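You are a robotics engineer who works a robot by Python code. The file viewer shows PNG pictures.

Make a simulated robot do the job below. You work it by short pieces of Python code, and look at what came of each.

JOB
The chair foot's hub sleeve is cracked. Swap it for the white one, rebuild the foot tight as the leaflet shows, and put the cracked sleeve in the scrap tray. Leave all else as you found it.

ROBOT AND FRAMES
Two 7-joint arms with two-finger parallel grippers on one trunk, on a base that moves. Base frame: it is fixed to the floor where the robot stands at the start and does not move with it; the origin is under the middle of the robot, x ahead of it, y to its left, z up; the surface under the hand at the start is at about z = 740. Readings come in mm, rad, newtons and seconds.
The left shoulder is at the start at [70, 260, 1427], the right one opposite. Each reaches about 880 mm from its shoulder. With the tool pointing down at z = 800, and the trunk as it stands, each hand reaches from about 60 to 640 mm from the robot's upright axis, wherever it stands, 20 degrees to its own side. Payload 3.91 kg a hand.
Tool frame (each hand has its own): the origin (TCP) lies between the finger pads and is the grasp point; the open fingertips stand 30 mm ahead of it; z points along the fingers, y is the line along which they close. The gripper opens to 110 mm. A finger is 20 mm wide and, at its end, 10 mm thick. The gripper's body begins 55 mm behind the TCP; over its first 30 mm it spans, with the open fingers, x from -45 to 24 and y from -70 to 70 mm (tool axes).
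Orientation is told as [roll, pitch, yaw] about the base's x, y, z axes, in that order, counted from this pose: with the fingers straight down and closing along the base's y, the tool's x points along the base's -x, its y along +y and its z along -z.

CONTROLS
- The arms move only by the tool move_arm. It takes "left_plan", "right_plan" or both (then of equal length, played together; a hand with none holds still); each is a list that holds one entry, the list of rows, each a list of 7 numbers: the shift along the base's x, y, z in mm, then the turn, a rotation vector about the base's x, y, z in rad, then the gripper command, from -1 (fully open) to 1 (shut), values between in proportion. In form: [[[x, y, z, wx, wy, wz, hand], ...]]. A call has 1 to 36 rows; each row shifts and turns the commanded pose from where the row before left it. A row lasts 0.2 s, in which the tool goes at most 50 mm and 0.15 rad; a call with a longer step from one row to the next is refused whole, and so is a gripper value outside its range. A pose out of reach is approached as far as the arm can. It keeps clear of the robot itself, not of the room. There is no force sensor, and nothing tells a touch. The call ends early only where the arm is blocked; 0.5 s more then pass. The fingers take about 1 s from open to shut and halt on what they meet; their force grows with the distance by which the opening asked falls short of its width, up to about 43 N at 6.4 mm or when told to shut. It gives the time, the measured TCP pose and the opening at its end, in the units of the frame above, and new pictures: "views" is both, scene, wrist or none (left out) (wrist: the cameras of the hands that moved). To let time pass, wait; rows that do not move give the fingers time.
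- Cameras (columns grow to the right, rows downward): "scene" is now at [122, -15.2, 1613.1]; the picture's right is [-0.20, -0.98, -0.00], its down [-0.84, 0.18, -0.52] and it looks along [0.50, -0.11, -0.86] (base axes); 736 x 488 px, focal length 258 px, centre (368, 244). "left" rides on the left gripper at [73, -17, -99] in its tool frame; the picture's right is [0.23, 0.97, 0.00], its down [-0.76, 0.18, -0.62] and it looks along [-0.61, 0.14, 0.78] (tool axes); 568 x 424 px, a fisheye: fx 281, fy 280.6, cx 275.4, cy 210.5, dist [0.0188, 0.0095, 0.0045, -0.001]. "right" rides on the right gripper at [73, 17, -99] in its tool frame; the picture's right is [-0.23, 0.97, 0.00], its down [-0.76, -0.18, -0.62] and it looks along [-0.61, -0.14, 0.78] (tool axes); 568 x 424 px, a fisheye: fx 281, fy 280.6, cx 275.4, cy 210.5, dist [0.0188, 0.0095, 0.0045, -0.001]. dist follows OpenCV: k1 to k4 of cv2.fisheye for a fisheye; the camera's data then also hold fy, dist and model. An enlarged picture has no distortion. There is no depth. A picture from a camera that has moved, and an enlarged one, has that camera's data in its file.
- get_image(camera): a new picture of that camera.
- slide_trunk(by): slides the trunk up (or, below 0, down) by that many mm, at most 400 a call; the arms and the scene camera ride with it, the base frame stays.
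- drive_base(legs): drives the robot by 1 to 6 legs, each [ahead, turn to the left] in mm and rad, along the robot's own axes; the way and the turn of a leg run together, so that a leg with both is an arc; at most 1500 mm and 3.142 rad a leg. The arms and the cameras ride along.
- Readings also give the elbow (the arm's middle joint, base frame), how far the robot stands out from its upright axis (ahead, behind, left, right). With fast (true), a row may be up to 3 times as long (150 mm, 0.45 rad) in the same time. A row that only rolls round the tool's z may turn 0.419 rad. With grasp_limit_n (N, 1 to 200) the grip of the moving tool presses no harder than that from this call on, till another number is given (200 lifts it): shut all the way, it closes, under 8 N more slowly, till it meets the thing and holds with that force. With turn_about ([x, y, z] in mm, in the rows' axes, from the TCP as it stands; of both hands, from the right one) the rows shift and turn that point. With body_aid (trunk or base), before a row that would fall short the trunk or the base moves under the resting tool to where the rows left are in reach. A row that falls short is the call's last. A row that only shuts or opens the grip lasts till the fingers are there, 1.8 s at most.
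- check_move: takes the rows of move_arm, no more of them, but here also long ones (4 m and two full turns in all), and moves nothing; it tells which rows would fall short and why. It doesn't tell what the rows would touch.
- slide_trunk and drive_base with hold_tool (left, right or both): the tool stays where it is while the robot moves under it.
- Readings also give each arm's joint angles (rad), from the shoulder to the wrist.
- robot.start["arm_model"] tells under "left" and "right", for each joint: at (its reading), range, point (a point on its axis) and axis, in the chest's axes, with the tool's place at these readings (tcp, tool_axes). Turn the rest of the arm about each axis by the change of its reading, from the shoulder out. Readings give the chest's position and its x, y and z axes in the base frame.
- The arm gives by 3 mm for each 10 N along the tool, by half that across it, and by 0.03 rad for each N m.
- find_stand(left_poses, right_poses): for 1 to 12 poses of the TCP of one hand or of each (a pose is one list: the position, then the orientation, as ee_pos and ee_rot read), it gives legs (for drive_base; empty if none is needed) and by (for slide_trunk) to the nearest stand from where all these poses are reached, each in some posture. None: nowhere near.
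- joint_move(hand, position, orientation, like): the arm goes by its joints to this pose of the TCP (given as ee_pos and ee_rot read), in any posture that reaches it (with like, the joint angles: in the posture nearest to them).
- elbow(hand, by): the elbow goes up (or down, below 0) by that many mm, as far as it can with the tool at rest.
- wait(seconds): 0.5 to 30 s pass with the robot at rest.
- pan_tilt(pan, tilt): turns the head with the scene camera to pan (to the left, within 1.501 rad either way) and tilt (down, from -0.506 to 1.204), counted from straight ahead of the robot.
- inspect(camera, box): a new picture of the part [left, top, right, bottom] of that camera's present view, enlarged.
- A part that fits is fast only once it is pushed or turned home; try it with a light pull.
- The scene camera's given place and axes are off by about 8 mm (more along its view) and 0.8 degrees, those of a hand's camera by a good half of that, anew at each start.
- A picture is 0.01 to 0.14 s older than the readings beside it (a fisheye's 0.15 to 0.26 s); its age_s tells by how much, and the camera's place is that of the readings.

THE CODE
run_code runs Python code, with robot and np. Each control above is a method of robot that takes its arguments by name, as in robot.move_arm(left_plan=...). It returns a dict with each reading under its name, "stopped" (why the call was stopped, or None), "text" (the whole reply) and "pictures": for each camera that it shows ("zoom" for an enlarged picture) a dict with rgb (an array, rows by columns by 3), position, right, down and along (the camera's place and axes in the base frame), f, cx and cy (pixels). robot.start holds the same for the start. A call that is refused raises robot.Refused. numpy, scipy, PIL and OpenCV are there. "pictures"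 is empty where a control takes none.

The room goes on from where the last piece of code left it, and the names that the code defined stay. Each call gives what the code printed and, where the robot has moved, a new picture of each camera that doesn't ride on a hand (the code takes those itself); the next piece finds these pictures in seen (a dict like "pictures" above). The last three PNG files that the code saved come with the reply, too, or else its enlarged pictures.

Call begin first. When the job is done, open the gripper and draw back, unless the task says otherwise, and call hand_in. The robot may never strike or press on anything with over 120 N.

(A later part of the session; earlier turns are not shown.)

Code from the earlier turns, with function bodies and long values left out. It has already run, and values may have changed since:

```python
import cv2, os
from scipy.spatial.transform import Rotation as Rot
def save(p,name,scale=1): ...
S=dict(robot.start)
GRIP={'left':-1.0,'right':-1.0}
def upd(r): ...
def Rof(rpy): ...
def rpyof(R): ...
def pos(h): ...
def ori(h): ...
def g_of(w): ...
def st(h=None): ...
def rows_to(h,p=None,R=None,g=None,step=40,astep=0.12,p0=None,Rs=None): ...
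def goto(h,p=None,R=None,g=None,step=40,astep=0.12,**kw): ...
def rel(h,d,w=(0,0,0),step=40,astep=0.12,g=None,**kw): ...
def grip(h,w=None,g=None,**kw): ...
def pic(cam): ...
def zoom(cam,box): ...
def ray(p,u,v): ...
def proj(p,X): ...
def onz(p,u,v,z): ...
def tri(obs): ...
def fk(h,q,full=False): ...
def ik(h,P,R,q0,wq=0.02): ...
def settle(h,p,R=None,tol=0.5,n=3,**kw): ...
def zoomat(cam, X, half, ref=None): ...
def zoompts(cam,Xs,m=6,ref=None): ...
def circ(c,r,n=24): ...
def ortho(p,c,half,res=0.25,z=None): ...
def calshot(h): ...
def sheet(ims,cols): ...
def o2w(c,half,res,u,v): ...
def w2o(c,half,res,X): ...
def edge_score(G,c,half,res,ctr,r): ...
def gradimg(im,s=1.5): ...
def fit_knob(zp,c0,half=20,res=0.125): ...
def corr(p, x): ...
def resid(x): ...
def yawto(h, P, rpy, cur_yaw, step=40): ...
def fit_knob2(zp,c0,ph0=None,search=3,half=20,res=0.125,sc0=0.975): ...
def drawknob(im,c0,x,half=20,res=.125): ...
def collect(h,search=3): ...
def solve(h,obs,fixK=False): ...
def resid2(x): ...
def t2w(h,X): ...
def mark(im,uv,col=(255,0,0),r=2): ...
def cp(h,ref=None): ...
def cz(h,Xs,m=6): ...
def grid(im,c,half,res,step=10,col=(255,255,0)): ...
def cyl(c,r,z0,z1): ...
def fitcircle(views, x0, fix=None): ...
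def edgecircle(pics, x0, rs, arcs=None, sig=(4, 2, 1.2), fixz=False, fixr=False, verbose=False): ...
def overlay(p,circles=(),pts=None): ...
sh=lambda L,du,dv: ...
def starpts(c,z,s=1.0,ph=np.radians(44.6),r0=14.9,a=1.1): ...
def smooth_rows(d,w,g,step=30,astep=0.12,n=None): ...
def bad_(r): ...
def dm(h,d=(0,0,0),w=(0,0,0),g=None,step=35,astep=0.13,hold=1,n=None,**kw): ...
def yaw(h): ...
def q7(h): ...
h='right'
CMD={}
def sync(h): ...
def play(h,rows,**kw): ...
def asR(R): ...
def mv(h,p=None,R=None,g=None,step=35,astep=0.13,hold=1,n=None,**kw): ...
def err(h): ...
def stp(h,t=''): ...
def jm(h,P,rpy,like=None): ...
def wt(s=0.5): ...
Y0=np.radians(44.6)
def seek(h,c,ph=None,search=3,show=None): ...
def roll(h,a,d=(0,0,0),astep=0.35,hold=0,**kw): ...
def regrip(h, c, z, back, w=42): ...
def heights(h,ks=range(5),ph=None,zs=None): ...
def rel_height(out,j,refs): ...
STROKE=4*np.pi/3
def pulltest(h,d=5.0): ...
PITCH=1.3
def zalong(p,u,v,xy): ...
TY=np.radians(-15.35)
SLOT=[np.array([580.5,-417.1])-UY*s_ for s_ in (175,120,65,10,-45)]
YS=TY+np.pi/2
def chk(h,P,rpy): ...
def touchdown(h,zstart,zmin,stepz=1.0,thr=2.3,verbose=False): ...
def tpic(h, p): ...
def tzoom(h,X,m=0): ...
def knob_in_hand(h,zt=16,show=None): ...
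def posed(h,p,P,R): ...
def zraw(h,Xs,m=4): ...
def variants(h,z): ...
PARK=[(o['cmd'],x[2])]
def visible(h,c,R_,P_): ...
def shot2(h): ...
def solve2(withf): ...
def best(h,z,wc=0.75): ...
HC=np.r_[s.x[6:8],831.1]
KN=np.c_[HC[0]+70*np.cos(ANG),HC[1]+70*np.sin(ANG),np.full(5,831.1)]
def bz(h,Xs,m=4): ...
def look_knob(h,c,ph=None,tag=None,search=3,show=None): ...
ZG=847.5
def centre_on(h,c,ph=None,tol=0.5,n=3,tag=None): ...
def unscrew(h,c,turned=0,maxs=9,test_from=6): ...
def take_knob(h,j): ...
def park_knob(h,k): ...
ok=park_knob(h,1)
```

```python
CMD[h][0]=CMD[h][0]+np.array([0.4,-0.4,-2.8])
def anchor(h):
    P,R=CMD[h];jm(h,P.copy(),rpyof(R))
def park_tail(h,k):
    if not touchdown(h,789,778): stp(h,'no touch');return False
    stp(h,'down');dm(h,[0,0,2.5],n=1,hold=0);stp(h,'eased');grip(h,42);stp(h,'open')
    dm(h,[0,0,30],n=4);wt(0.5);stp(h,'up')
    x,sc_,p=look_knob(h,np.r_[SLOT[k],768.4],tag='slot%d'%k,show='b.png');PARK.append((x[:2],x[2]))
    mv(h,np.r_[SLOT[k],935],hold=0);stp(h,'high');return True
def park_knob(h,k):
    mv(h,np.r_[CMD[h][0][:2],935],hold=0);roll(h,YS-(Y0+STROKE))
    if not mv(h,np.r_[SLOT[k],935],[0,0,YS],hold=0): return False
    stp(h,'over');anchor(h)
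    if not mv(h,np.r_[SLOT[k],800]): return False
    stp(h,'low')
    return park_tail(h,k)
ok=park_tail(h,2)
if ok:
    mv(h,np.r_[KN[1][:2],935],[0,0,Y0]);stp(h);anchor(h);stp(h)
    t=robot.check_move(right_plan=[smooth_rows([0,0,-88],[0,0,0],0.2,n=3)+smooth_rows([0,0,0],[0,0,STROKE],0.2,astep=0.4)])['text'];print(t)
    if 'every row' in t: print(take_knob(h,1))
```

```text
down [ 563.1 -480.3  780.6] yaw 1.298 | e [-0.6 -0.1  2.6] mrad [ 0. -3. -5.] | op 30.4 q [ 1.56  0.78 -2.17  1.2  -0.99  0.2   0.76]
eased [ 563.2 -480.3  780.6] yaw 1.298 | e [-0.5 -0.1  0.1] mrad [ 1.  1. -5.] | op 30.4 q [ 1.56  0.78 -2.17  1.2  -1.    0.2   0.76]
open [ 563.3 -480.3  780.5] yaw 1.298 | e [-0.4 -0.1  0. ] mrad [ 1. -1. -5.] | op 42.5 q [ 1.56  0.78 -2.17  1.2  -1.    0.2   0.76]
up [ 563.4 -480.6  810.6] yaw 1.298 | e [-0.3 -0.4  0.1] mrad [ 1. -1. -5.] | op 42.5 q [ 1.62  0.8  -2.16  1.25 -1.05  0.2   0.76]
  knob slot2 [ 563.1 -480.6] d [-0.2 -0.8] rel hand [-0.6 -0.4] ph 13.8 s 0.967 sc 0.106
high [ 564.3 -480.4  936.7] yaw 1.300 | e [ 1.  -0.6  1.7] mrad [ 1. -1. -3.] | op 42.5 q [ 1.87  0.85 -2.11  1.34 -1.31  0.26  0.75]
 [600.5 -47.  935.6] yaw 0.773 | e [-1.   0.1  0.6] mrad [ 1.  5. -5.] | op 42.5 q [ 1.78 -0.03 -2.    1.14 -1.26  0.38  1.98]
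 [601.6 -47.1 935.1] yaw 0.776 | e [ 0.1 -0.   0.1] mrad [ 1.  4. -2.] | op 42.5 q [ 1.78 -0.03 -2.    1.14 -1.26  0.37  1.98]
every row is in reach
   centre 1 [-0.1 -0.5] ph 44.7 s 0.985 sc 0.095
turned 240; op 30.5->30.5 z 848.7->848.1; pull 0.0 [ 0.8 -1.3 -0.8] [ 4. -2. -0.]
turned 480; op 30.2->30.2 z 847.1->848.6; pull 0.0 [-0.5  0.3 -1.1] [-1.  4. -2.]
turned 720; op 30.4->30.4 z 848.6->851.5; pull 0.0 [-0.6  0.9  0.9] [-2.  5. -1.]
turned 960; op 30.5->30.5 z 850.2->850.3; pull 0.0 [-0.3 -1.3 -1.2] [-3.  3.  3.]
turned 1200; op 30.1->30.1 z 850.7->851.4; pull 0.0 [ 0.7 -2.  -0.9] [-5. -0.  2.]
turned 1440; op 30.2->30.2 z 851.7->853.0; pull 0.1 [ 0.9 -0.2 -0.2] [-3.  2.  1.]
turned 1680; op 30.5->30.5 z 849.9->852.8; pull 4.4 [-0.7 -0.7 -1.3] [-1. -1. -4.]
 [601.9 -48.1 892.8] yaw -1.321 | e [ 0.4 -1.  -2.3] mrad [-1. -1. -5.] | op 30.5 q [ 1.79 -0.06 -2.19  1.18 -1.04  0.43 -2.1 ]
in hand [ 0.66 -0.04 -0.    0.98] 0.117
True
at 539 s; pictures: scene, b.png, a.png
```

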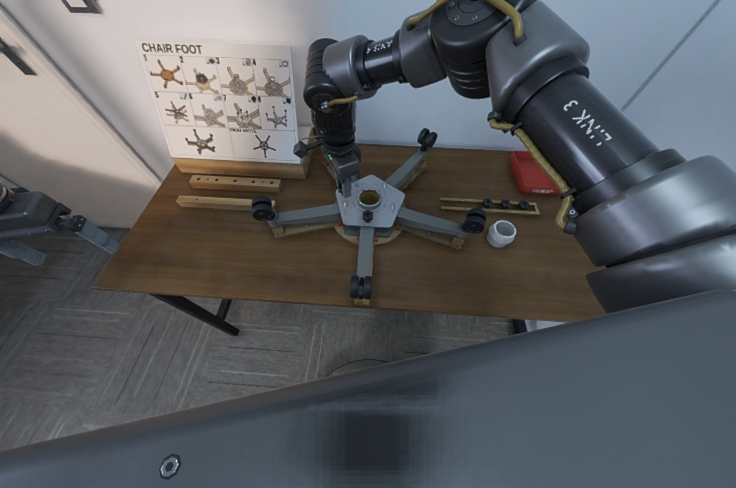

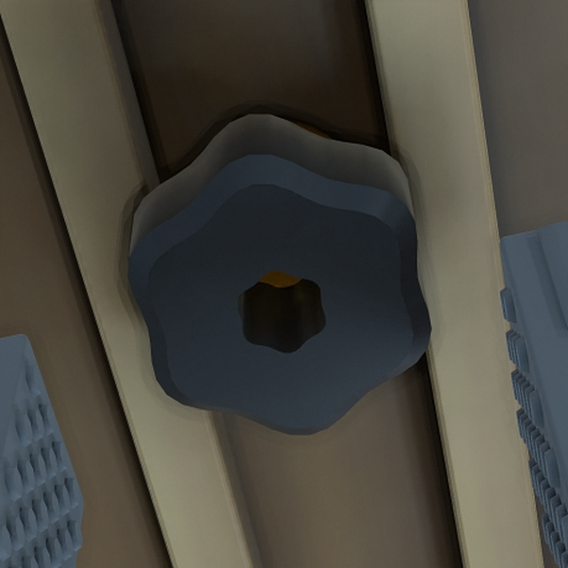

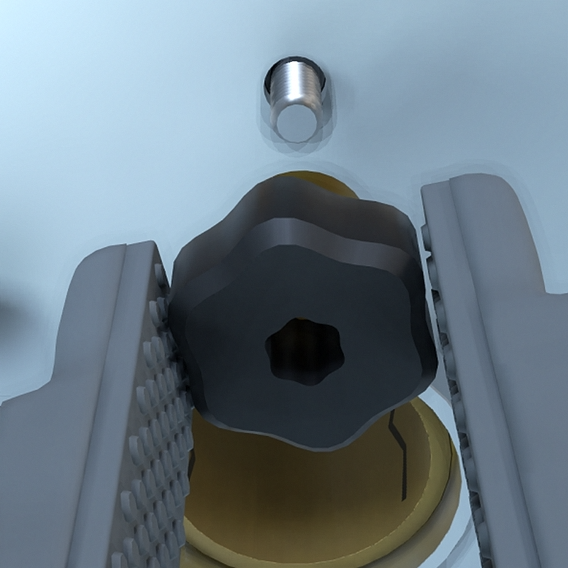

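```python
ok=park_knob(h,3)
if ok:
    mv(h,np.r_[KN[0][:2],935],[0,0,Y0]);stp(h);anchor(h);stp(h)
    t=robot.check_move(right_plan=[smooth_rows([0,0,-88],[0,0,0],0.2,n=3)+smooth_rows([0,0,0],[0,0,STROKE],0.2,astep=0.4)])['text'];print(t)
    if 'every row' in t: print(take_knob(h,0))
```

```text
over [ 577.5 -427.8  933.3] yaw 1.302 | e [-0.4 -1.1 -1.7] mrad [-1. -1. -1.] | op 30.5 q [ 1.91  0.73 -2.22  1.4  -1.2   0.31  0.92]
low [ 576.8 -426.9  800.9] yaw 1.302 | e [-1.1 -0.2  0.9] mrad [-1. -1. -1.] | op 30.5 q [ 1.61  0.7  -2.17  1.27 -1.02  0.18  0.88]
down [ 576.8 -426.9  782.9] yaw 1.302 | e [-1.1 -0.2  2.9] mrad [-2. -0. -1.] | op 30.5 q [ 1.56  0.69 -2.17  1.23 -1.    0.18  0.87]
eased [ 577.6 -425.5  782.6] yaw 1.302 | e [-0.3  1.2  0.1] mrad [-2. -0. -1.] | op 30.5 q [ 1.57  0.69 -2.17  1.23 -1.    0.18  0.87]
open [ 577.8 -425.4  782.5] yaw 1.302 | e [-0.1  1.3  0. ] mrad [-1. -1. -1.] | op 42.4 q [ 1.56  0.69 -2.17  1.23 -1.    0.18  0.87]
up [ 577.1 -427.5  810.7] yaw 1.302 | e [-0.8 -0.8 -1.8] mrad [-1. -1. -1.] | op 42.4 q [ 1.64  0.7  -2.19  1.29 -1.03  0.2   0.89]
  knob slot3 [ 577.3 -426.6] d [-0.5  0.1] rel hand [-0.1  0.6] ph 14.5 s 0.970 sc 0.105
high [ 578.4 -427.1  935.9] yaw 1.302 | e [ 0.5 -0.4  0.9] mrad [-1. -1. -1.] | op 42.4 q [ 1.9   0.74 -2.17  1.39 -1.24  0.3   0.9 ]
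 [537.2 -98.4 934.4] yaw 0.775 | e [-0.   0.  -0.6] mrad [-4. -1. -3.] | op 42.4 q [ 1.84  0.19 -1.97  1.62 -1.22  0.24  2.22]
 [537.1 -98.5 934.4] yaw 0.775 | e [-0.1 -0.1 -0.6] mrad [-2. -2. -3.] | op 42.4 q [ 1.86  0.18 -2.01  1.63 -1.17  0.26  2.24]
every row is in reach
   centre 0 [0.7 0.3] ph 44.7 s 0.975 sc 0.100
   centre 0 [0.7 0.3] ph 44.5 s 0.973 sc 0.101
   centre 0 [-0.5 -0.5] ph 44.9 s 0.976 sc 0.100
turned 240; op 30.2->30.2 z 846.7->847.8; pull 0.0 [-0.1 -1.3 -1.1] [-1.  1. -1.]
turned 480; op 30.3->30.3 z 847.5->850.2; pull 0.0 [ 0.1 -0.6  0.5] [ 2.  1. -1.]
turned 720; op 30.5->30.5 z 850.0->850.2; pull 0.0 [ 1.4 -0.5 -0.4] [-2.  1.  1.]
turned 960; op 30.2->30.2 z 849.8->849.6; pull 0.0 [ 0.3 -1.9 -1.9] [-2.  4.  5.]
turned 1200; op 30.3->30.3 z 849.4->851.4; pull 0.0 [ 1.1 -0.1 -0.9] [-1. -1. -2.]
turned 1440; op 30.4->30.4 z 850.0->850.9; pull 0.3 [ 0.6 -1.  -2.3] [-5. -1. -2.]
turned 1680; op 30.2->30.2 z 851.3->852.3; pull 5.0 [ 0.8 -1.  -1.8] [-0.  1.  1.]
 [537.6 -99.  893.7] yaw -1.316 | e [-0.  -0.7 -1.4] mrad [-2. -1. -0.] | op 30.2 q [ 1.85  0.12 -2.21  1.62 -0.96  0.25 -1.91]
in hand [ 0.08  0.   -0.01  0.98] 0.115
True
at 634 s; pictures: scene, b.png, a.png
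```

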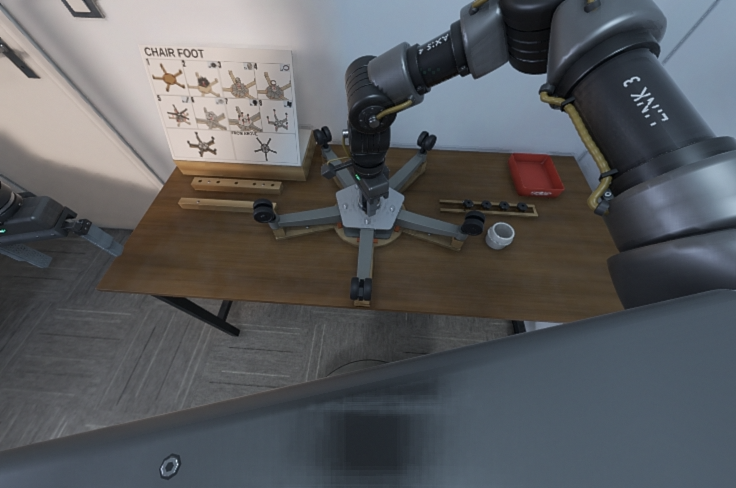

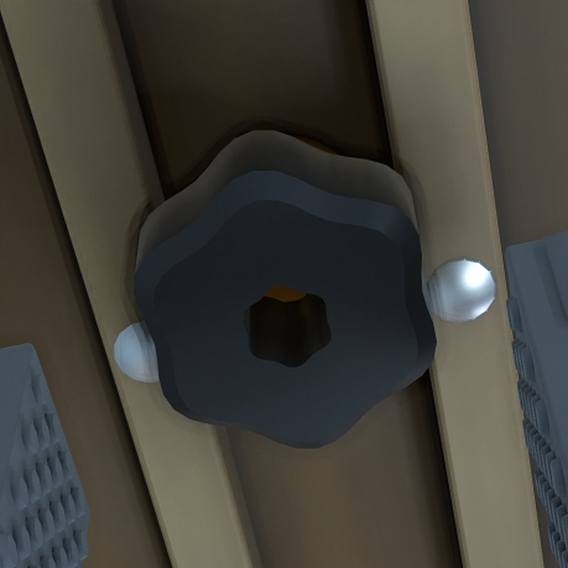

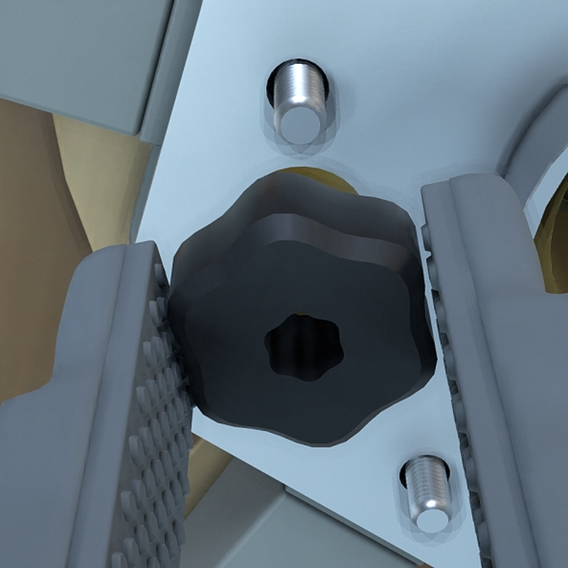

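```python
ok=park_knob(h,4)
YP=TY+np.radians(36)   # camera looks in between two legs
mv(h,np.r_[HC[:2],935],[0,0,YP],g=g_of(84));anchor(h)
mv(h,np.r_[HC[:2],890]);wt(0.6);stp(h)
p=bz(h,cyl(HC,80,800,820),0);save(p,'a.png')
pb=bz(h,cyl(HC,38,800,820),0)
x,sc_=edgecircle([pb],[HC[0],HC[1],818.4],[32.75,29.7],fixz=True);print(x,sc_)
save(overlay(pb,[(*x[:3],x[3]),(*x[:3],x[4])]),'c.png')
```

```text
over [ 592.5 -375.   933.9] yaw 1.304 | e [ 0.1 -1.3 -1.1] mrad [0. 1. 1.] | op 30.2 q [ 1.87  0.64 -2.15  1.4  -1.22  0.3   1.01]
low [ 593.2 -373.   799.7] yaw 1.304 | e [ 0.8  0.7 -0.3] mrad [0. 1. 1.] | op 30.2 q [ 1.58  0.61 -2.11  1.25 -1.06  0.17  0.95]
down [ 594.  -373.5  784.3] yaw 1.304 | e [1.6 0.2 3.3] mrad [0. 1. 1.] | op 30.2 q [ 1.55  0.59 -2.12  1.22 -1.03  0.17  0.95]
eased [ 594.3 -373.5  784.5] yaw 1.304 | e [1.9 0.2 1. ] mrad [1. 3. 1.] | op 30.2 q [ 1.55  0.6  -2.12  1.22 -1.03  0.17  0.95]
open [ 592.2 -374.1  783.5] yaw 1.304 | e [-0.2 -0.4  0. ] mrad [1. 3. 1.] | op 42.4 q [ 1.55  0.59 -2.12  1.22 -1.03  0.17  0.95]
up [ 593.1 -373.9  811.6] yaw 1.304 | e [ 0.7 -0.2 -1.9] mrad [1. 3. 1.] | op 42.4 q [ 1.62  0.61 -2.14  1.28 -1.06  0.19  0.97]
  knob slot4 [ 592.5 -373.9] d [ 0.1 -0.2] rel hand [-0.5 -0.5] ph 14.7 s 0.969 sc 0.105
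high [ 592.2 -373.7  934.6] yaw 1.302 | e [-0.2  0.  -0.4] mrad [ 0.  1. -1.] | op 42.4 q [ 1.84  0.65 -2.09  1.38 -1.26  0.28  0.99]
 [ 605.1 -116.2  889.1] yaw 0.357 | e [ 0.4  0.8 -0.9] mrad [-3.  4. -3.] | op 83.5 q [ 1.71  0.13 -2.03  1.24 -1.2   0.28  2.35]
[ 605.61 -117.04  818.4    33.07   29.97] 0.8586402675508016
at 658 s; pictures: scene, b.png, a.png, c.png
```

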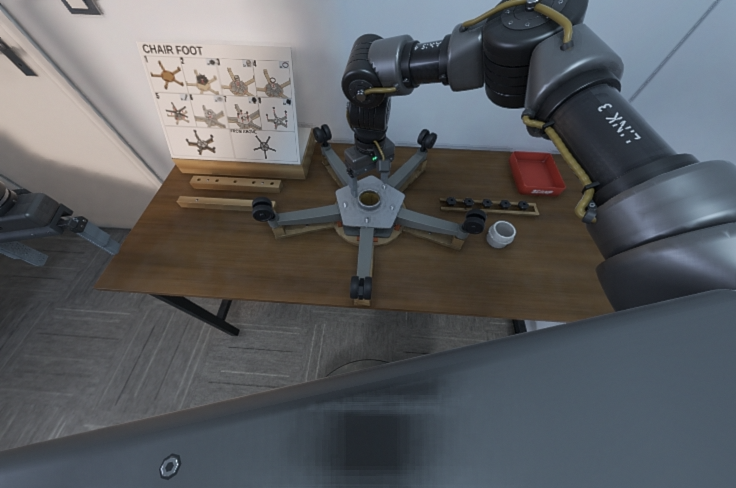

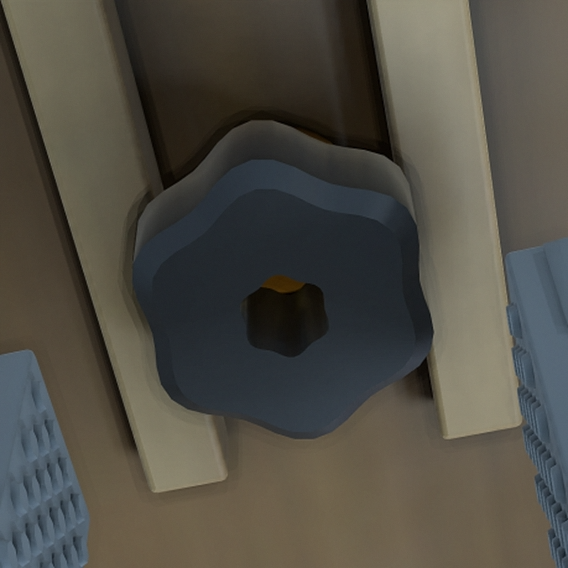

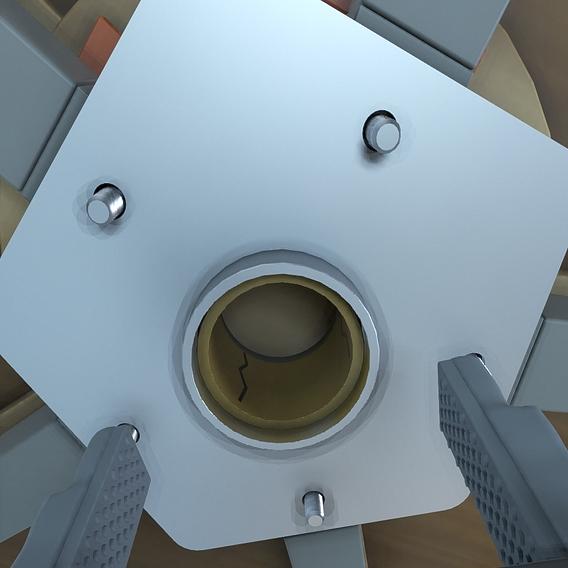

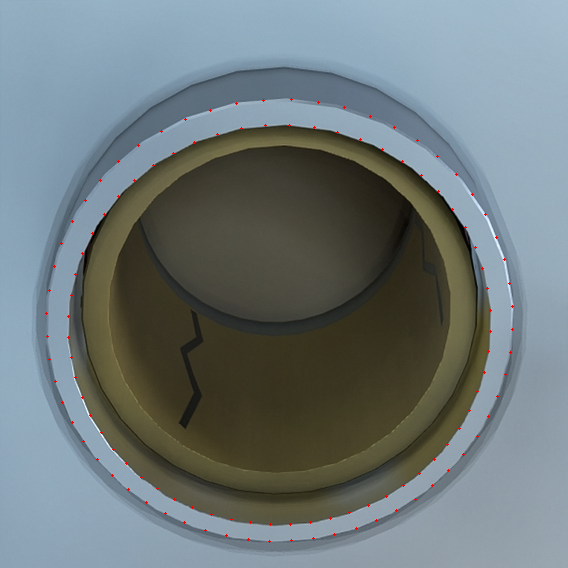

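```python
def centre_circle(h,c,rs,tol=0.5,n=3,off=(0,0),show=None):
    for i in range(n):
        wt(0.5)
        p=bz(h,cyl(c,max(rs)+6,c[2]-8,c[2]+2),0)
        x,sc_=edgecircle([p],c,rs,fixz=True,sig=(6,3,1.3))
        d=x[:2]-p['PR'][0][:2]-np.array(off)
        print('   circle',x.round(2),'rel',d.round(2),'sc %.2f'%sc_)
        if np.linalg.norm(d)<tol or np.linalg.norm(d)>5: break
        if i<n-1: dm(h,np.r_[d*(1 if i==0 else 0.7),0],n=1,hold=0)
    if show: save(overlay(p,[(*x[:3],r) for r in x[3:]]),show)
    return x,d,p
mv(h,np.r_[HC[:2],835.5],step=20);stp(h)
x,d,p=centre_circle(h,np.r_[HC[:2],818.4],[33,30],show='a.png')
PLATE0=dict(before=bz(h,cyl(HC,80,800,820),0))
if np.linalg.norm(d)<1.2:
    grip(h,g=1.0);stp(h,'closed');wt(0.5)
    PLATE0['grip']=bz(h,cyl(HC,80,800,820),0);PLATE0['cmd']=[CMD[h][0].copy(),CMD[h][1].copy()]
    for k in range(5):
        dm(h,[0,0,4],n=2,hold=1);stp(h)
        if err(h)[0][2]<-6.5: break
    wt(0.5);p=bz(h,cyl(HC,90,800,840),0);save(p,'b.png')
```

```text
[ 605.1 -116.6  835.8] yaw 0.357 | e [0.4 0.4 0.3] mrad [-1.  5. -3.] | op 83.5 q [ 1.61  0.11 -2.05  1.17 -1.14  0.22  2.32]
   circle [ 605.01 -117.07  818.4    32.91   29.81] rel [-0.   -0.84] sc 0.83
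   circle [ 604.87 -117.07  818.4    32.85   29.76] rel [-0.05 -0.11] sc 0.83
closed [ 604.9 -117.6  836.9] yaw 0.357 | e [0.2 0.2 1.4] mrad [-1.  5. -3.] | op 65.4 q [ 1.61  0.11 -2.05  1.17 -1.14  0.22  2.31]
 [ 605.7 -117.7  838.6] yaw 0.355 | e [ 1.   0.1 -0.9] mrad [-2.  7. -5.] | op 65.4 q [ 1.64  0.1  -2.1   1.19 -1.11  0.25  2.34]
 [ 605.5 -118.2  844.1] yaw 0.358 | e [ 0.8 -0.4  0.6] mrad [-3.  5. -2.] | op 65.4 q [ 1.65  0.11 -2.09  1.2  -1.12  0.26  2.34]
 [ 606.2 -118.6  847.7] yaw 0.358 | e [ 1.5 -0.8  0.2] mrad [-3.  5. -2.] | op 65.4 q [ 1.66  0.11 -2.09  1.2  -1.12  0.26  2.34]
 [ 605.1 -117.4  852. ] yaw 0.356 | e [0.4 0.4 0.5] mrad [-1.  6. -4.] | op 65.4 q [ 1.66  0.11 -2.08  1.21 -1.13  0.26  2.35]
 [ 604.4 -118.5  855. ] yaw 0.356 | e [-0.3 -0.7 -0.5] mrad [-1.  6. -4.] | op 65.4 q [ 1.67  0.12 -2.08  1.22 -1.13  0.26  2.35]
at 667 s; pictures: scene, a.png, b.png
```

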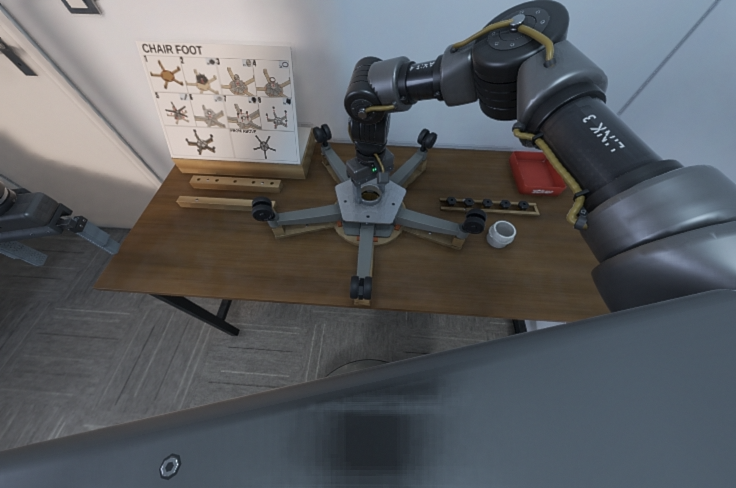

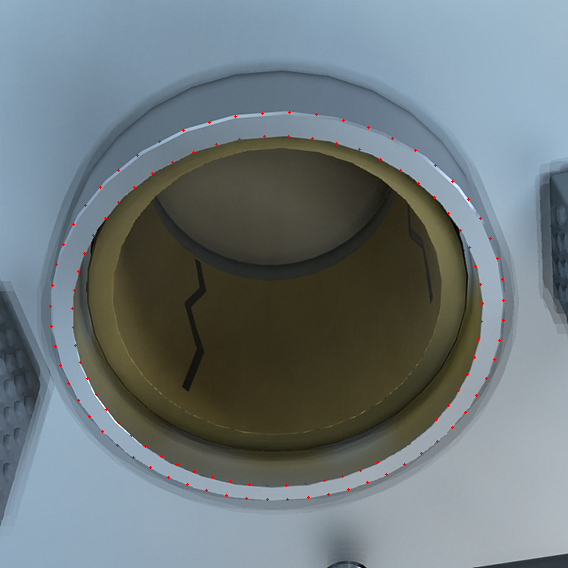

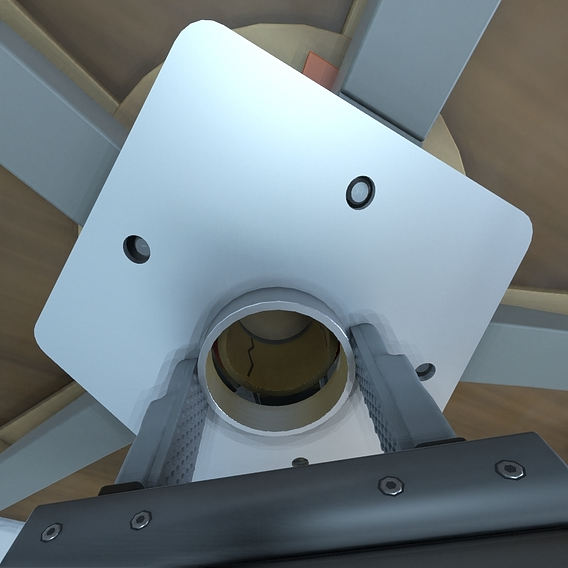

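```python
mv(h,np.r_[CMD[h][0][:2],950],step=25);stp(h)
PP=np.array([365.,-630])
if chk(h,np.r_[PP,950],[0,0,YP]):
    mv(h,np.r_[PP,950],[0,0,YP],step=25);stp(h);print(S['right_elbow'])
    print(chk(h,np.r_[PP,775],[0,0,YP]))
wt(0.5)
zs=zoom('scene',[325,165,415,250]);save(zs,'a.png')
save(pic(h),'b.png')
```

```text
[ 605.8 -118.2  950.8] yaw 0.359 | e [ 1.1 -0.4  0.8] mrad [-2.  6. -1.] | op 65.4 q [ 1.82  0.14 -2.    1.27 -1.27  0.35  2.35]
[ 365. -630.  950.] right hand would fall short: row 12 (row 12: joint 3, 5 at its end (1 is at the shoulder); short by 28.0 mm and 0.0 rad; another posture of the arm reaches the last pose; with body_aid the robot looks for a place from which the rows are in reach)
at 669 s; pictures: scene, a.png, b.png
```

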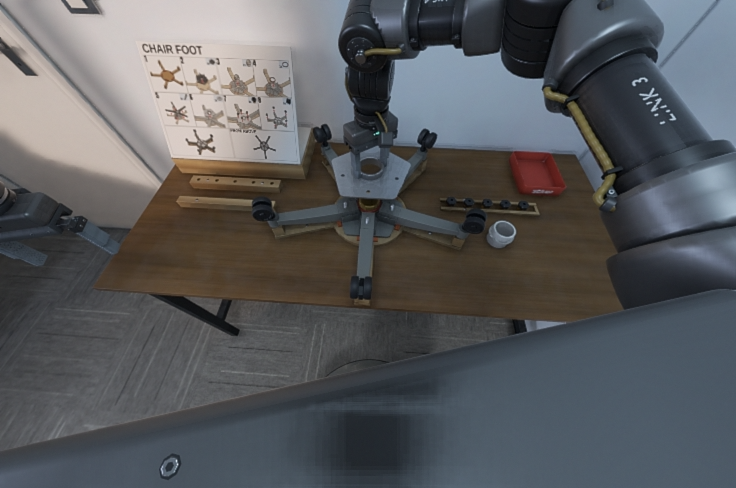

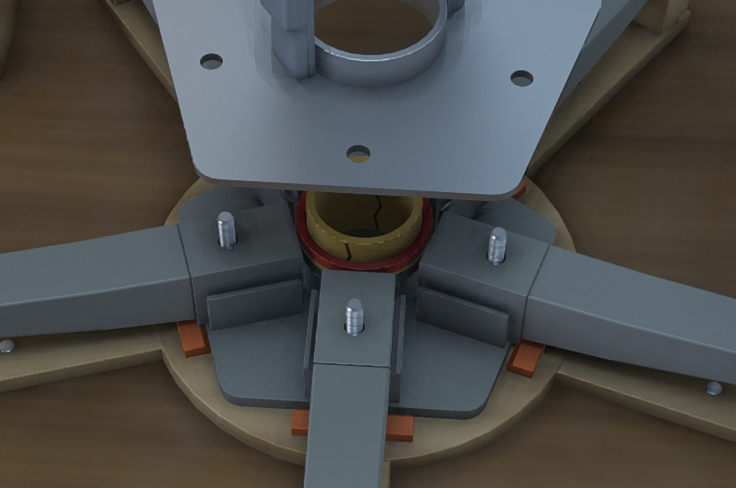

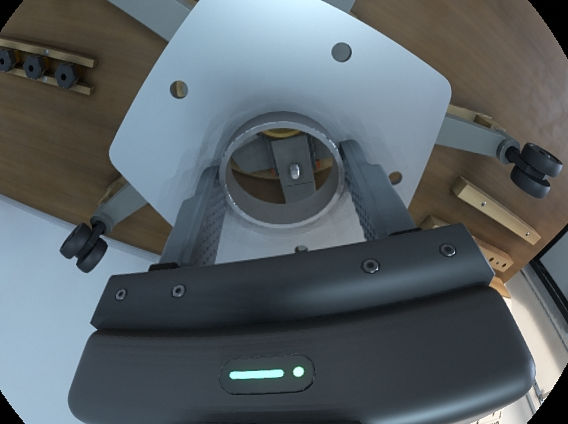

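```python
def path_rows(h,wps,step=25,astep=0.13):
    P,R=CMD[h];rows=[]
    for p,rpy in wps:
        R2=asR(rpy);rows+=smooth_rows(np.array(p,float)-P,Rot.from_matrix(R2@R.T).as_rotvec(),GRIP[h],step,astep);P,R=np.array(p,float),R2
    return rows
def chkpath(h,wps):
    P,R=CMD[h];rows=[]
    for p,rpy in wps:
        R2=asR(rpy);rows+=rows_to(h,p,R2,p0=P,Rs=R,step=48,astep=0.14);P,R=np.array(p,float),R2
    t=robot.check_move(**{h+'_plan':[rows]})['text'];print(t);return 'every row' in t
wps=[((520,-560,940),(0,0,YP)),((*PP,860),(0,0,YP)),((*PP,770),(0,0,YP))]
if chkpath(h,wps):
    mv(h,*wps[0],step=25);stp(h);mv(h,*wps[1],step=25);stp(h);print(S['right_elbow'])
    wt(0.5);save(pic(h),'b.png',1.4)
    zs=zoom('scene',[335,170,405,235]);save(zs,'a.png')
```

```text
every row is in reach
 [ 520.6 -559.3  939. ] yaw 0.358 | e [ 0.6  0.7 -1. ] mrad [-1.  4. -2.] | op 65.4 q [ 2.    0.98 -2.3   1.35 -1.27  0.31  1.54]
 [ 364.7 -631.9  859.4] yaw 0.354 | e [-0.3 -1.9 -0.6] mrad [-3.  4. -6.] | op 65.4 q [ 2.01  1.45 -2.31  1.64 -1.27  0.03  1.39]
[139.9, -635.7, 1193.2]
at 678 s; pictures: scene, b.png, a.png
```

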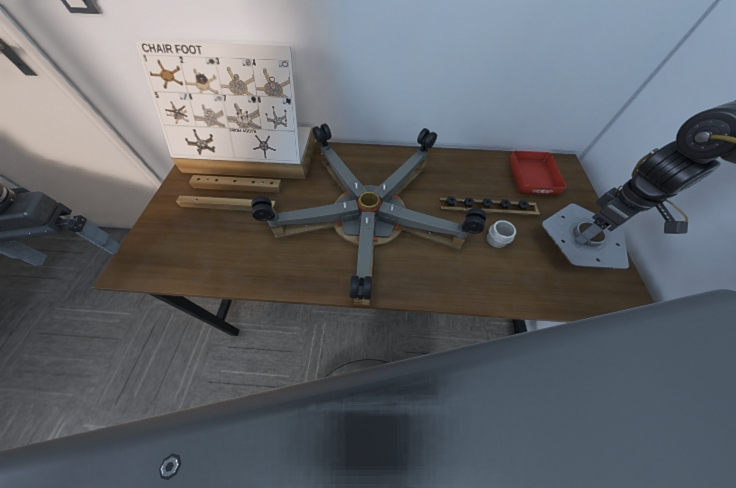

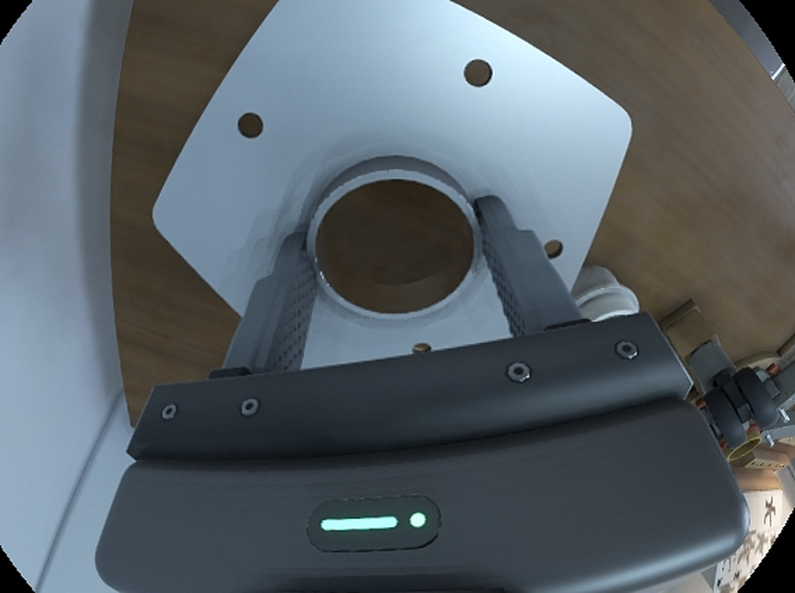

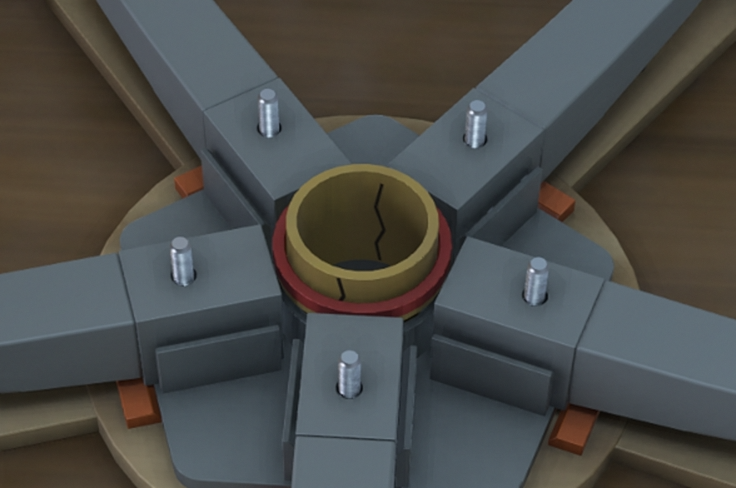

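```python
print(touchdown(h,783,768,verbose=True))
dm(h,[0,0,2.5],n=1,hold=0);PLATE_PARK=[CMD[h][0].copy(),CMD[h][1].copy()];grip(h,84);stp(h)
dm(h,[0,0,60],step=25);wt(0.5)
p=bz(h,cyl(PP,110,740,760),0);save(p,'a.png')
x,sc_=edgecircle([bz(h,cyl(PP,40,745,762),0)],[*PP,759.5],[33,30],fixz=True,sig=(6,3,1.3));print(x,sc_)
```

```text
[ 366.1 -630.9  783.1] yaw 0.359 | e [ 1.1 -0.9  1.1] mrad [-2.  2. -1.] | op 65.4 q [ 1.69  1.39 -2.24  1.56 -1.02  0.03  1.39]
 [ 365.8 -629.7  781.4] yaw 0.359 | e [0.8 0.3 0.4] mrad [-2.  2. -1.] | op 65.4 q [ 1.71  1.39 -2.24  1.57 -1.04  0.03  1.39]
 [ 367.5 -630.4  780.4] yaw 0.359 | e [ 2.5 -0.4  0.4] mrad [-0.  3. -1.] | op 65.4 q [ 1.7   1.39 -2.24  1.56 -1.03  0.03  1.39]
 [ 365.9 -629.5  779.1] yaw 0.359 | e [0.9 0.5 0.1] mrad [-2.  2. -1.] | op 65.4 q [ 1.69  1.4  -2.21  1.57 -1.05  0.02  1.38]
 [ 365.9 -629.3  779. ] yaw 0.359 | e [0.9 0.7 1. ] mrad [-0.  3. -1.] | op 65.4 q [ 1.69  1.4  -2.21  1.57 -1.05  0.02  1.38]
 [ 365.2 -628.5  777. ] yaw 0.359 | e [ 0.2  1.5 -0. ] mrad [-0.  3. -1.] | op 65.4 q [ 1.68  1.39 -2.21  1.56 -1.04  0.02  1.38]
 [ 365.  -630.5  775.9] yaw 0.359 | e [-0.  -0.5 -0.1] mrad [-2.  2. -1.] | op 65.4 q [ 1.68  1.4  -2.21  1.56 -1.04  0.02  1.38]
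 [ 365.2 -630.6  775.8] yaw 0.359 | e [ 0.2 -0.6  0.8] mrad [-2.  2. -1.] | op 65.4 q [ 1.68  1.39 -2.21  1.56 -1.04  0.02  1.38]
 [ 365.3 -630.8  775.7] yaw 0.359 | e [ 0.3 -0.8  1.7] mrad [-2.  2. -1.] | op 65.4 q [ 1.68  1.39 -2.21  1.56 -1.04  0.02  1.38]
 [ 365.3 -630.8  775.7] yaw 0.359 | e [ 0.3 -0.8  2.7] mrad [-2.  2. -1.] | op 65.4 q [ 1.67  1.39 -2.21  1.56 -1.04  0.02  1.38]
True
 [ 364.8 -630.8  775.6] yaw 0.359 | e [-0.2 -0.8  0.1] mrad [-2.  2. -1.] | op 84.2 q [ 1.67  1.4  -2.21  1.56 -1.04  0.02  1.38]
[ 364.36 -630.51  759.5    32.61   29.58] 0.852170499866876
at 689 s; pictures: scene, a.png
```

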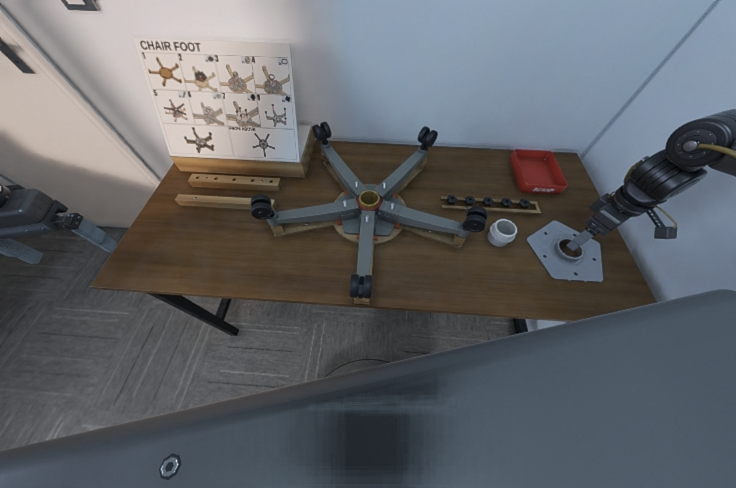

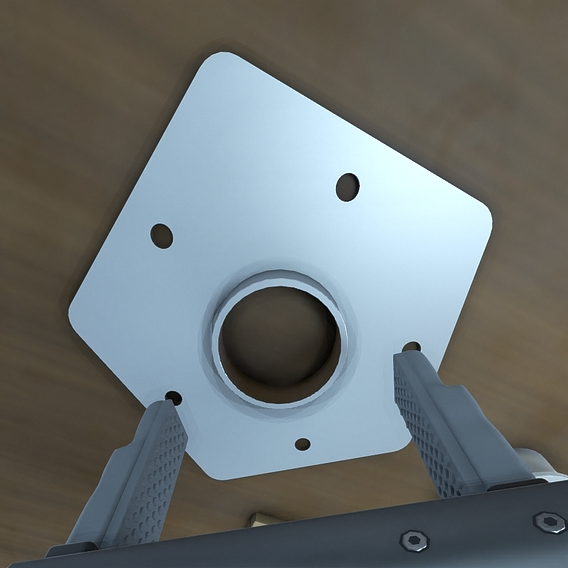

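```python
PLATE_XY=x[:2].copy()
mv(h,[365,-630,870],hold=0)
mv(h,[520,-560,940],[0,0,YP],hold=0,g=-1.0);mv(h,[HC[0]+60,HC[1],940],[0,0,YP]) if False else None
mv(h,np.r_[HC[:2],940],[0,0,YP]);anchor(h)
# view from straight above: camera over the hub centre
f_=np.array([np.cos(YP),np.sin(YP)]);l_=np.array([-np.sin(YP),np.cos(YP)])
mv(h,np.r_[HC[:2]+35*f_,875],[0,0,YP]);wt(0.6);stp(h)
T1=bz(h,cyl(HC,55,790,812),0);T1w=bz(h,cyl(HC,85,790,812),0)
mv(h,[520,-150,880],[0,-0.45,YP]);wt(0.6);stp(h)
T2=bz(h,cyl(HC,50,770,815),0)
save(sheet([T1['rgb'],T1w['rgb'],T2['rgb']],3),'a.png')
```

```text
[ 638.6 -104.6  875.2] yaw 0.359 | e [1.2 0.1 0.2] mrad [-2.  2. -1.] | op 110.1 q [ 1.66  0.01 -2.09  0.96 -1.19  0.36  2.21]
 [ 520.6 -150.   880.6] yaw 0.355 | e [0.6 0.  0.6] mrad [ 1.  3. -5.] | op 110.1 q [ 1.66  0.49 -1.96  2.05 -1.03 -0.5   2.69]
at 701 s; pictures: scene, a.png
```

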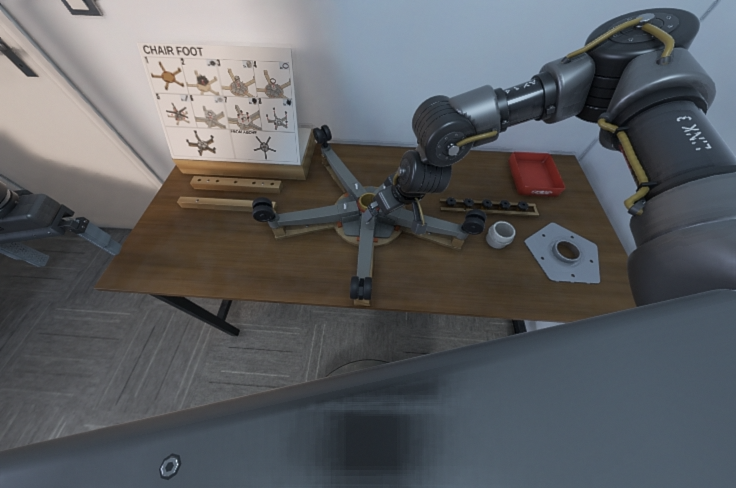

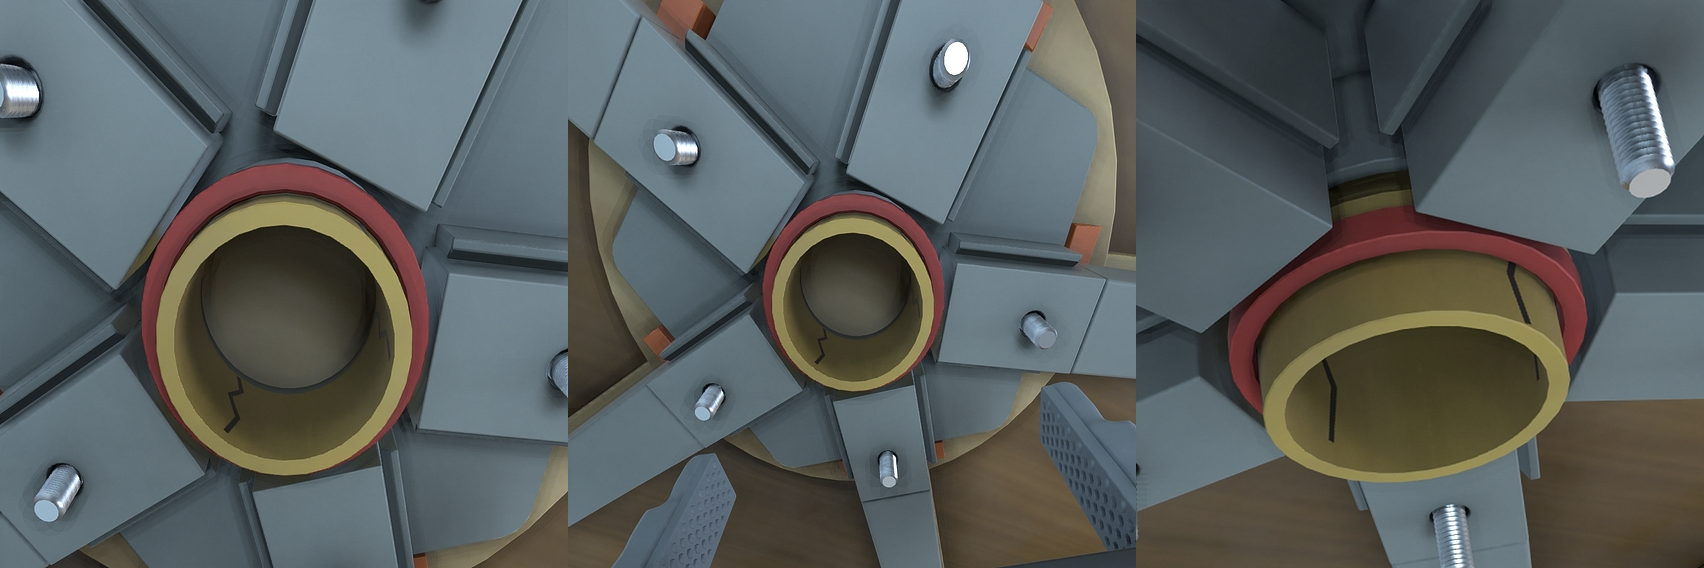

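```python
mv(h,[560,-135,920],[0,0,YP])
xs,sc_=edgecircle([T1,T2],[HC[0],HC[1],810.3],[29,25]);print('sleeve top',xs,sc_)
sh=lambda L,du,dv=0:[(u-du,v-dv) for u,v in L]
print('ring top outer',fitcircle([(T1,[(290,165),(200,195),(143,320),(427,300),(380,205)]),(T2,sh([(1420,231),(1300,262),(1229,350),(1587,310),(1540,255)],1136))],[xs[0],xs[1],797,34]))
print('ring top inner',fitcircle([(T1,[(290,190),(215,208),(360,213)]),(T2,sh([(1420,249),(1300,282),(1254,345),(1570,310)],1136))],[xs[0],xs[1],797,30],fix=[0,1]))
print('ring bottom outer',fitcircle([(T2,sh([(1400,207),(1340,221)],1136))],[xs[0],xs[1],792,34],fix=[0,1,3]))
print('flange bottom',fitcircle([(T2,sh([(1400,192),(1340,205)],1136))],[xs[0],xs[1],790,33],fix=[0,1,3]))
print('socket top',fitcircle([(T2,sh([(1400,172),(1335,187)],1136))],[xs[0],xs[1],785,33],fix=[0,1,3]))
print('leg corner',tri([(T1,276,130),(T2,1416-1136,211)]),tri([(T1,428,210),(T2,1600-1136,252)]),tri([(T1,222,147),(T2,1331-1136,226)]))
c=[xs[0],xs[1],799];im=ortho(T1,c,50,0.1);im=grid(im,c,50,0.1,10)
for r_ in (33,34,36): 
    for q in w2o(c,50,.1,circ(c,r_,120)): cv2.circle(im,(int(q[0]),int(q[1])),1,(0,255,0),-1)
save(im,'a.png')
```

```text
sleeve top [ 604.93 -116.94  811.42   28.8    24.87] 0.7979526042730923
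ring top outer (array([ 605.26, -116.92,  798.39,   34.29]), np.float64(0.54))
ring top inner (array([ 604.93, -116.94,  799.15,   30.42]), np.float64(1.19))
ring bottom outer (array([ 604.93, -116.94,  793.01,   34.  ]), np.float64(0.06))
flange bottom (array([ 604.93, -116.94,  788.8 ,   33.  ]), np.float64(0.04))
socket top (array([ 604.93, -116.94,  784.44,   33.  ]), np.float64(0.06))
leg corner (array([ 565.64, -123.95,  799.24]), [0.09, 0.09]) (array([574.48, -89.29, 799.22]), [0.6, 0.6]) (array([ 570.46, -136.01,  798.32]), [1.21, 1.21])
at 703 s; pictures: scene, a.png
```

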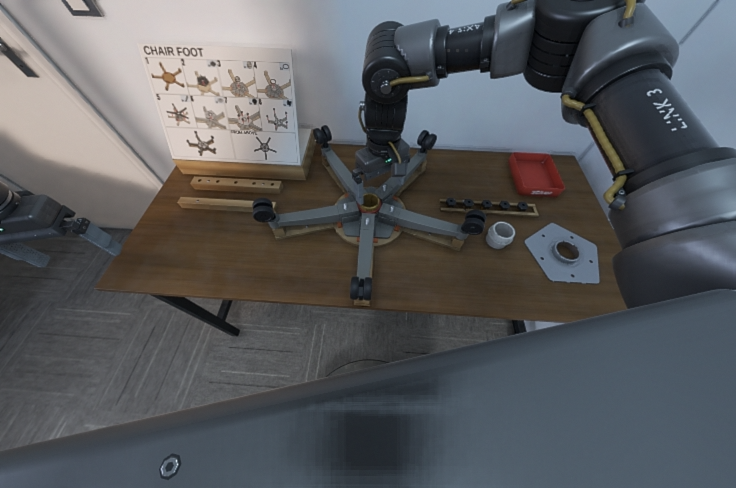

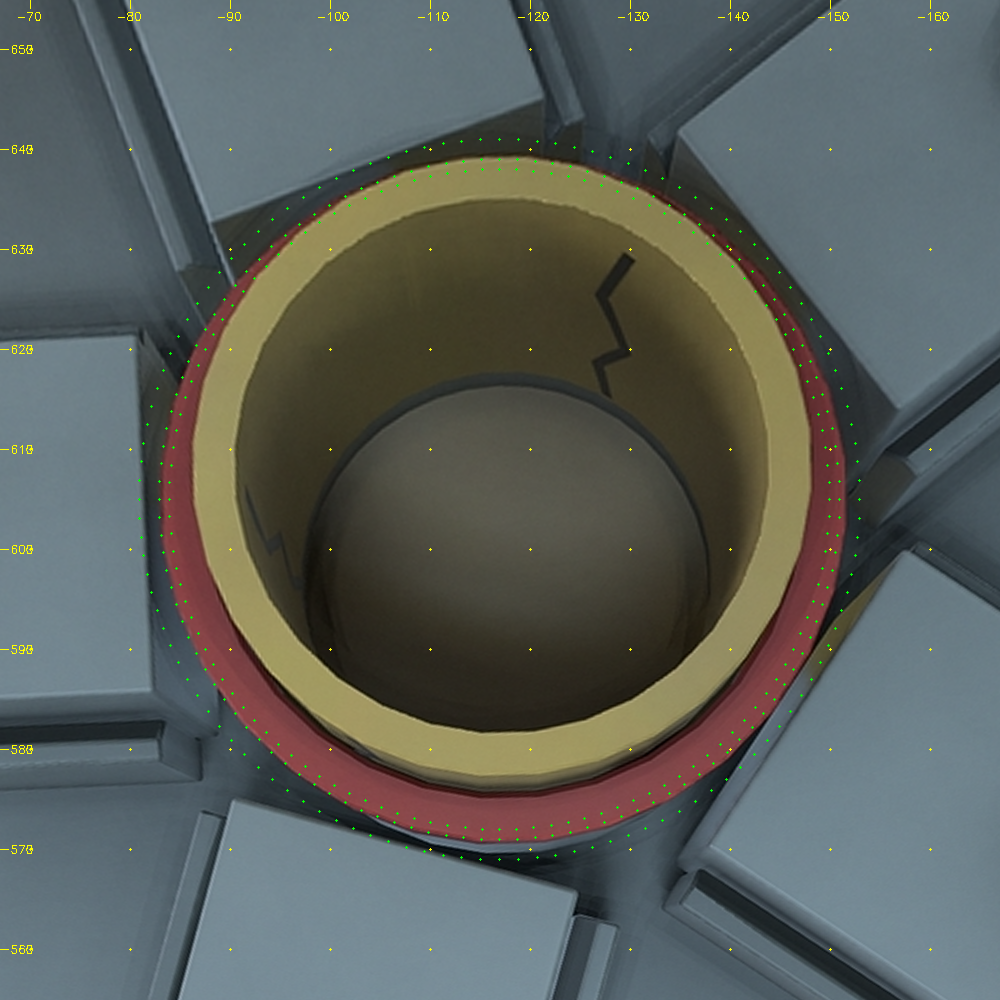

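```python
HC[:2]=[604.85,-117.0]
mv(h,np.r_[HC[:2],880],[0,0,YP],g=g_of(76));anchor(h)
mv(h,np.r_[HC[:2],831.3],step=20);stp(h)
x,d,p=centre_circle(h,np.r_[HC[:2],811.0],[29,25],show='a.png')
if np.linalg.norm(d)<1.2:
    grip(h,g=1.0);stp(h,'closed');wt(0.5)
    SLV0=dict(cmd=[CMD[h][0].copy(),CMD[h][1].copy()],p=bz(h,cyl(HC,45,790,812),0))
    for k in range(6):
        dm(h,[0,0,2],n=1,hold=1);stp(h)
        if err(h)[0][2]<-7: break
    wt(0.5);p=bz(h,cyl(HC,50,790,825),0);save(p,'b.png')
    zs=zoom('scene',[335,170,405,235]);save(zs,'c.png')
```

```text
[ 604.4 -117.8  831.4] yaw 0.360 | e [-0.5 -0.8  0.1] mrad [-1.  2. -0.] | op 75.8 q [ 1.62  0.1  -2.08  1.18 -1.12  0.23  2.33]
   circle [ 604.43 -117.25  811.     28.91   24.94] rel [-0.05 -0.3 ] sc 0.78
closed [ 605.6 -116.4  831.4] yaw 0.360 | e [0.7 0.6 0.1] mrad [-1.  2. -0.] | op 57.0 q [ 1.62  0.1  -2.08  1.18 -1.12  0.23  2.33]
 [ 604.9 -116.6  833.1] yaw 0.360 | e [ 0.   0.4 -0.2] mrad [-1.  4. -0.] | op 57.0 q [ 1.62  0.1  -2.08  1.18 -1.12  0.23  2.33]
 [ 604.8 -116.3  836.5] yaw 0.360 | e [-0.1  0.7  1.2] mrad [-1.  4. -0.] | op 57.0 q [ 1.62  0.11 -2.07  1.18 -1.13  0.23  2.33]
 [ 604.2 -117.6  839.1] yaw 0.360 | e [-0.7 -0.6  1.8] mrad [-1.  2. -0.] | op 57.0 q [ 1.63  0.11 -2.07  1.19 -1.13  0.23  2.33]
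 [ 604.2 -117.2  839.1] yaw 0.360 | e [-0.7 -0.2 -0.2] mrad [-1.  2. -0.] | op 57.0 q [ 1.63  0.11 -2.07  1.19 -1.13  0.23  2.33]
 [ 604.6 -117.5  841.1] yaw 0.360 | e [-0.3 -0.5 -0.2] mrad [-1.  4. -0.] | op 57.0 q [ 1.63  0.11 -2.07  1.19 -1.13  0.23  2.33]
 [ 604.7 -117.   843.3] yaw 0.360 | e [-0.2  0.  -0. ] mrad [-1.  2. -0.] | op 57.0 q [ 1.64  0.11 -2.06  1.19 -1.14  0.24  2.33]
at 712 s; pictures: scene, a.png, b.png, c.png
```

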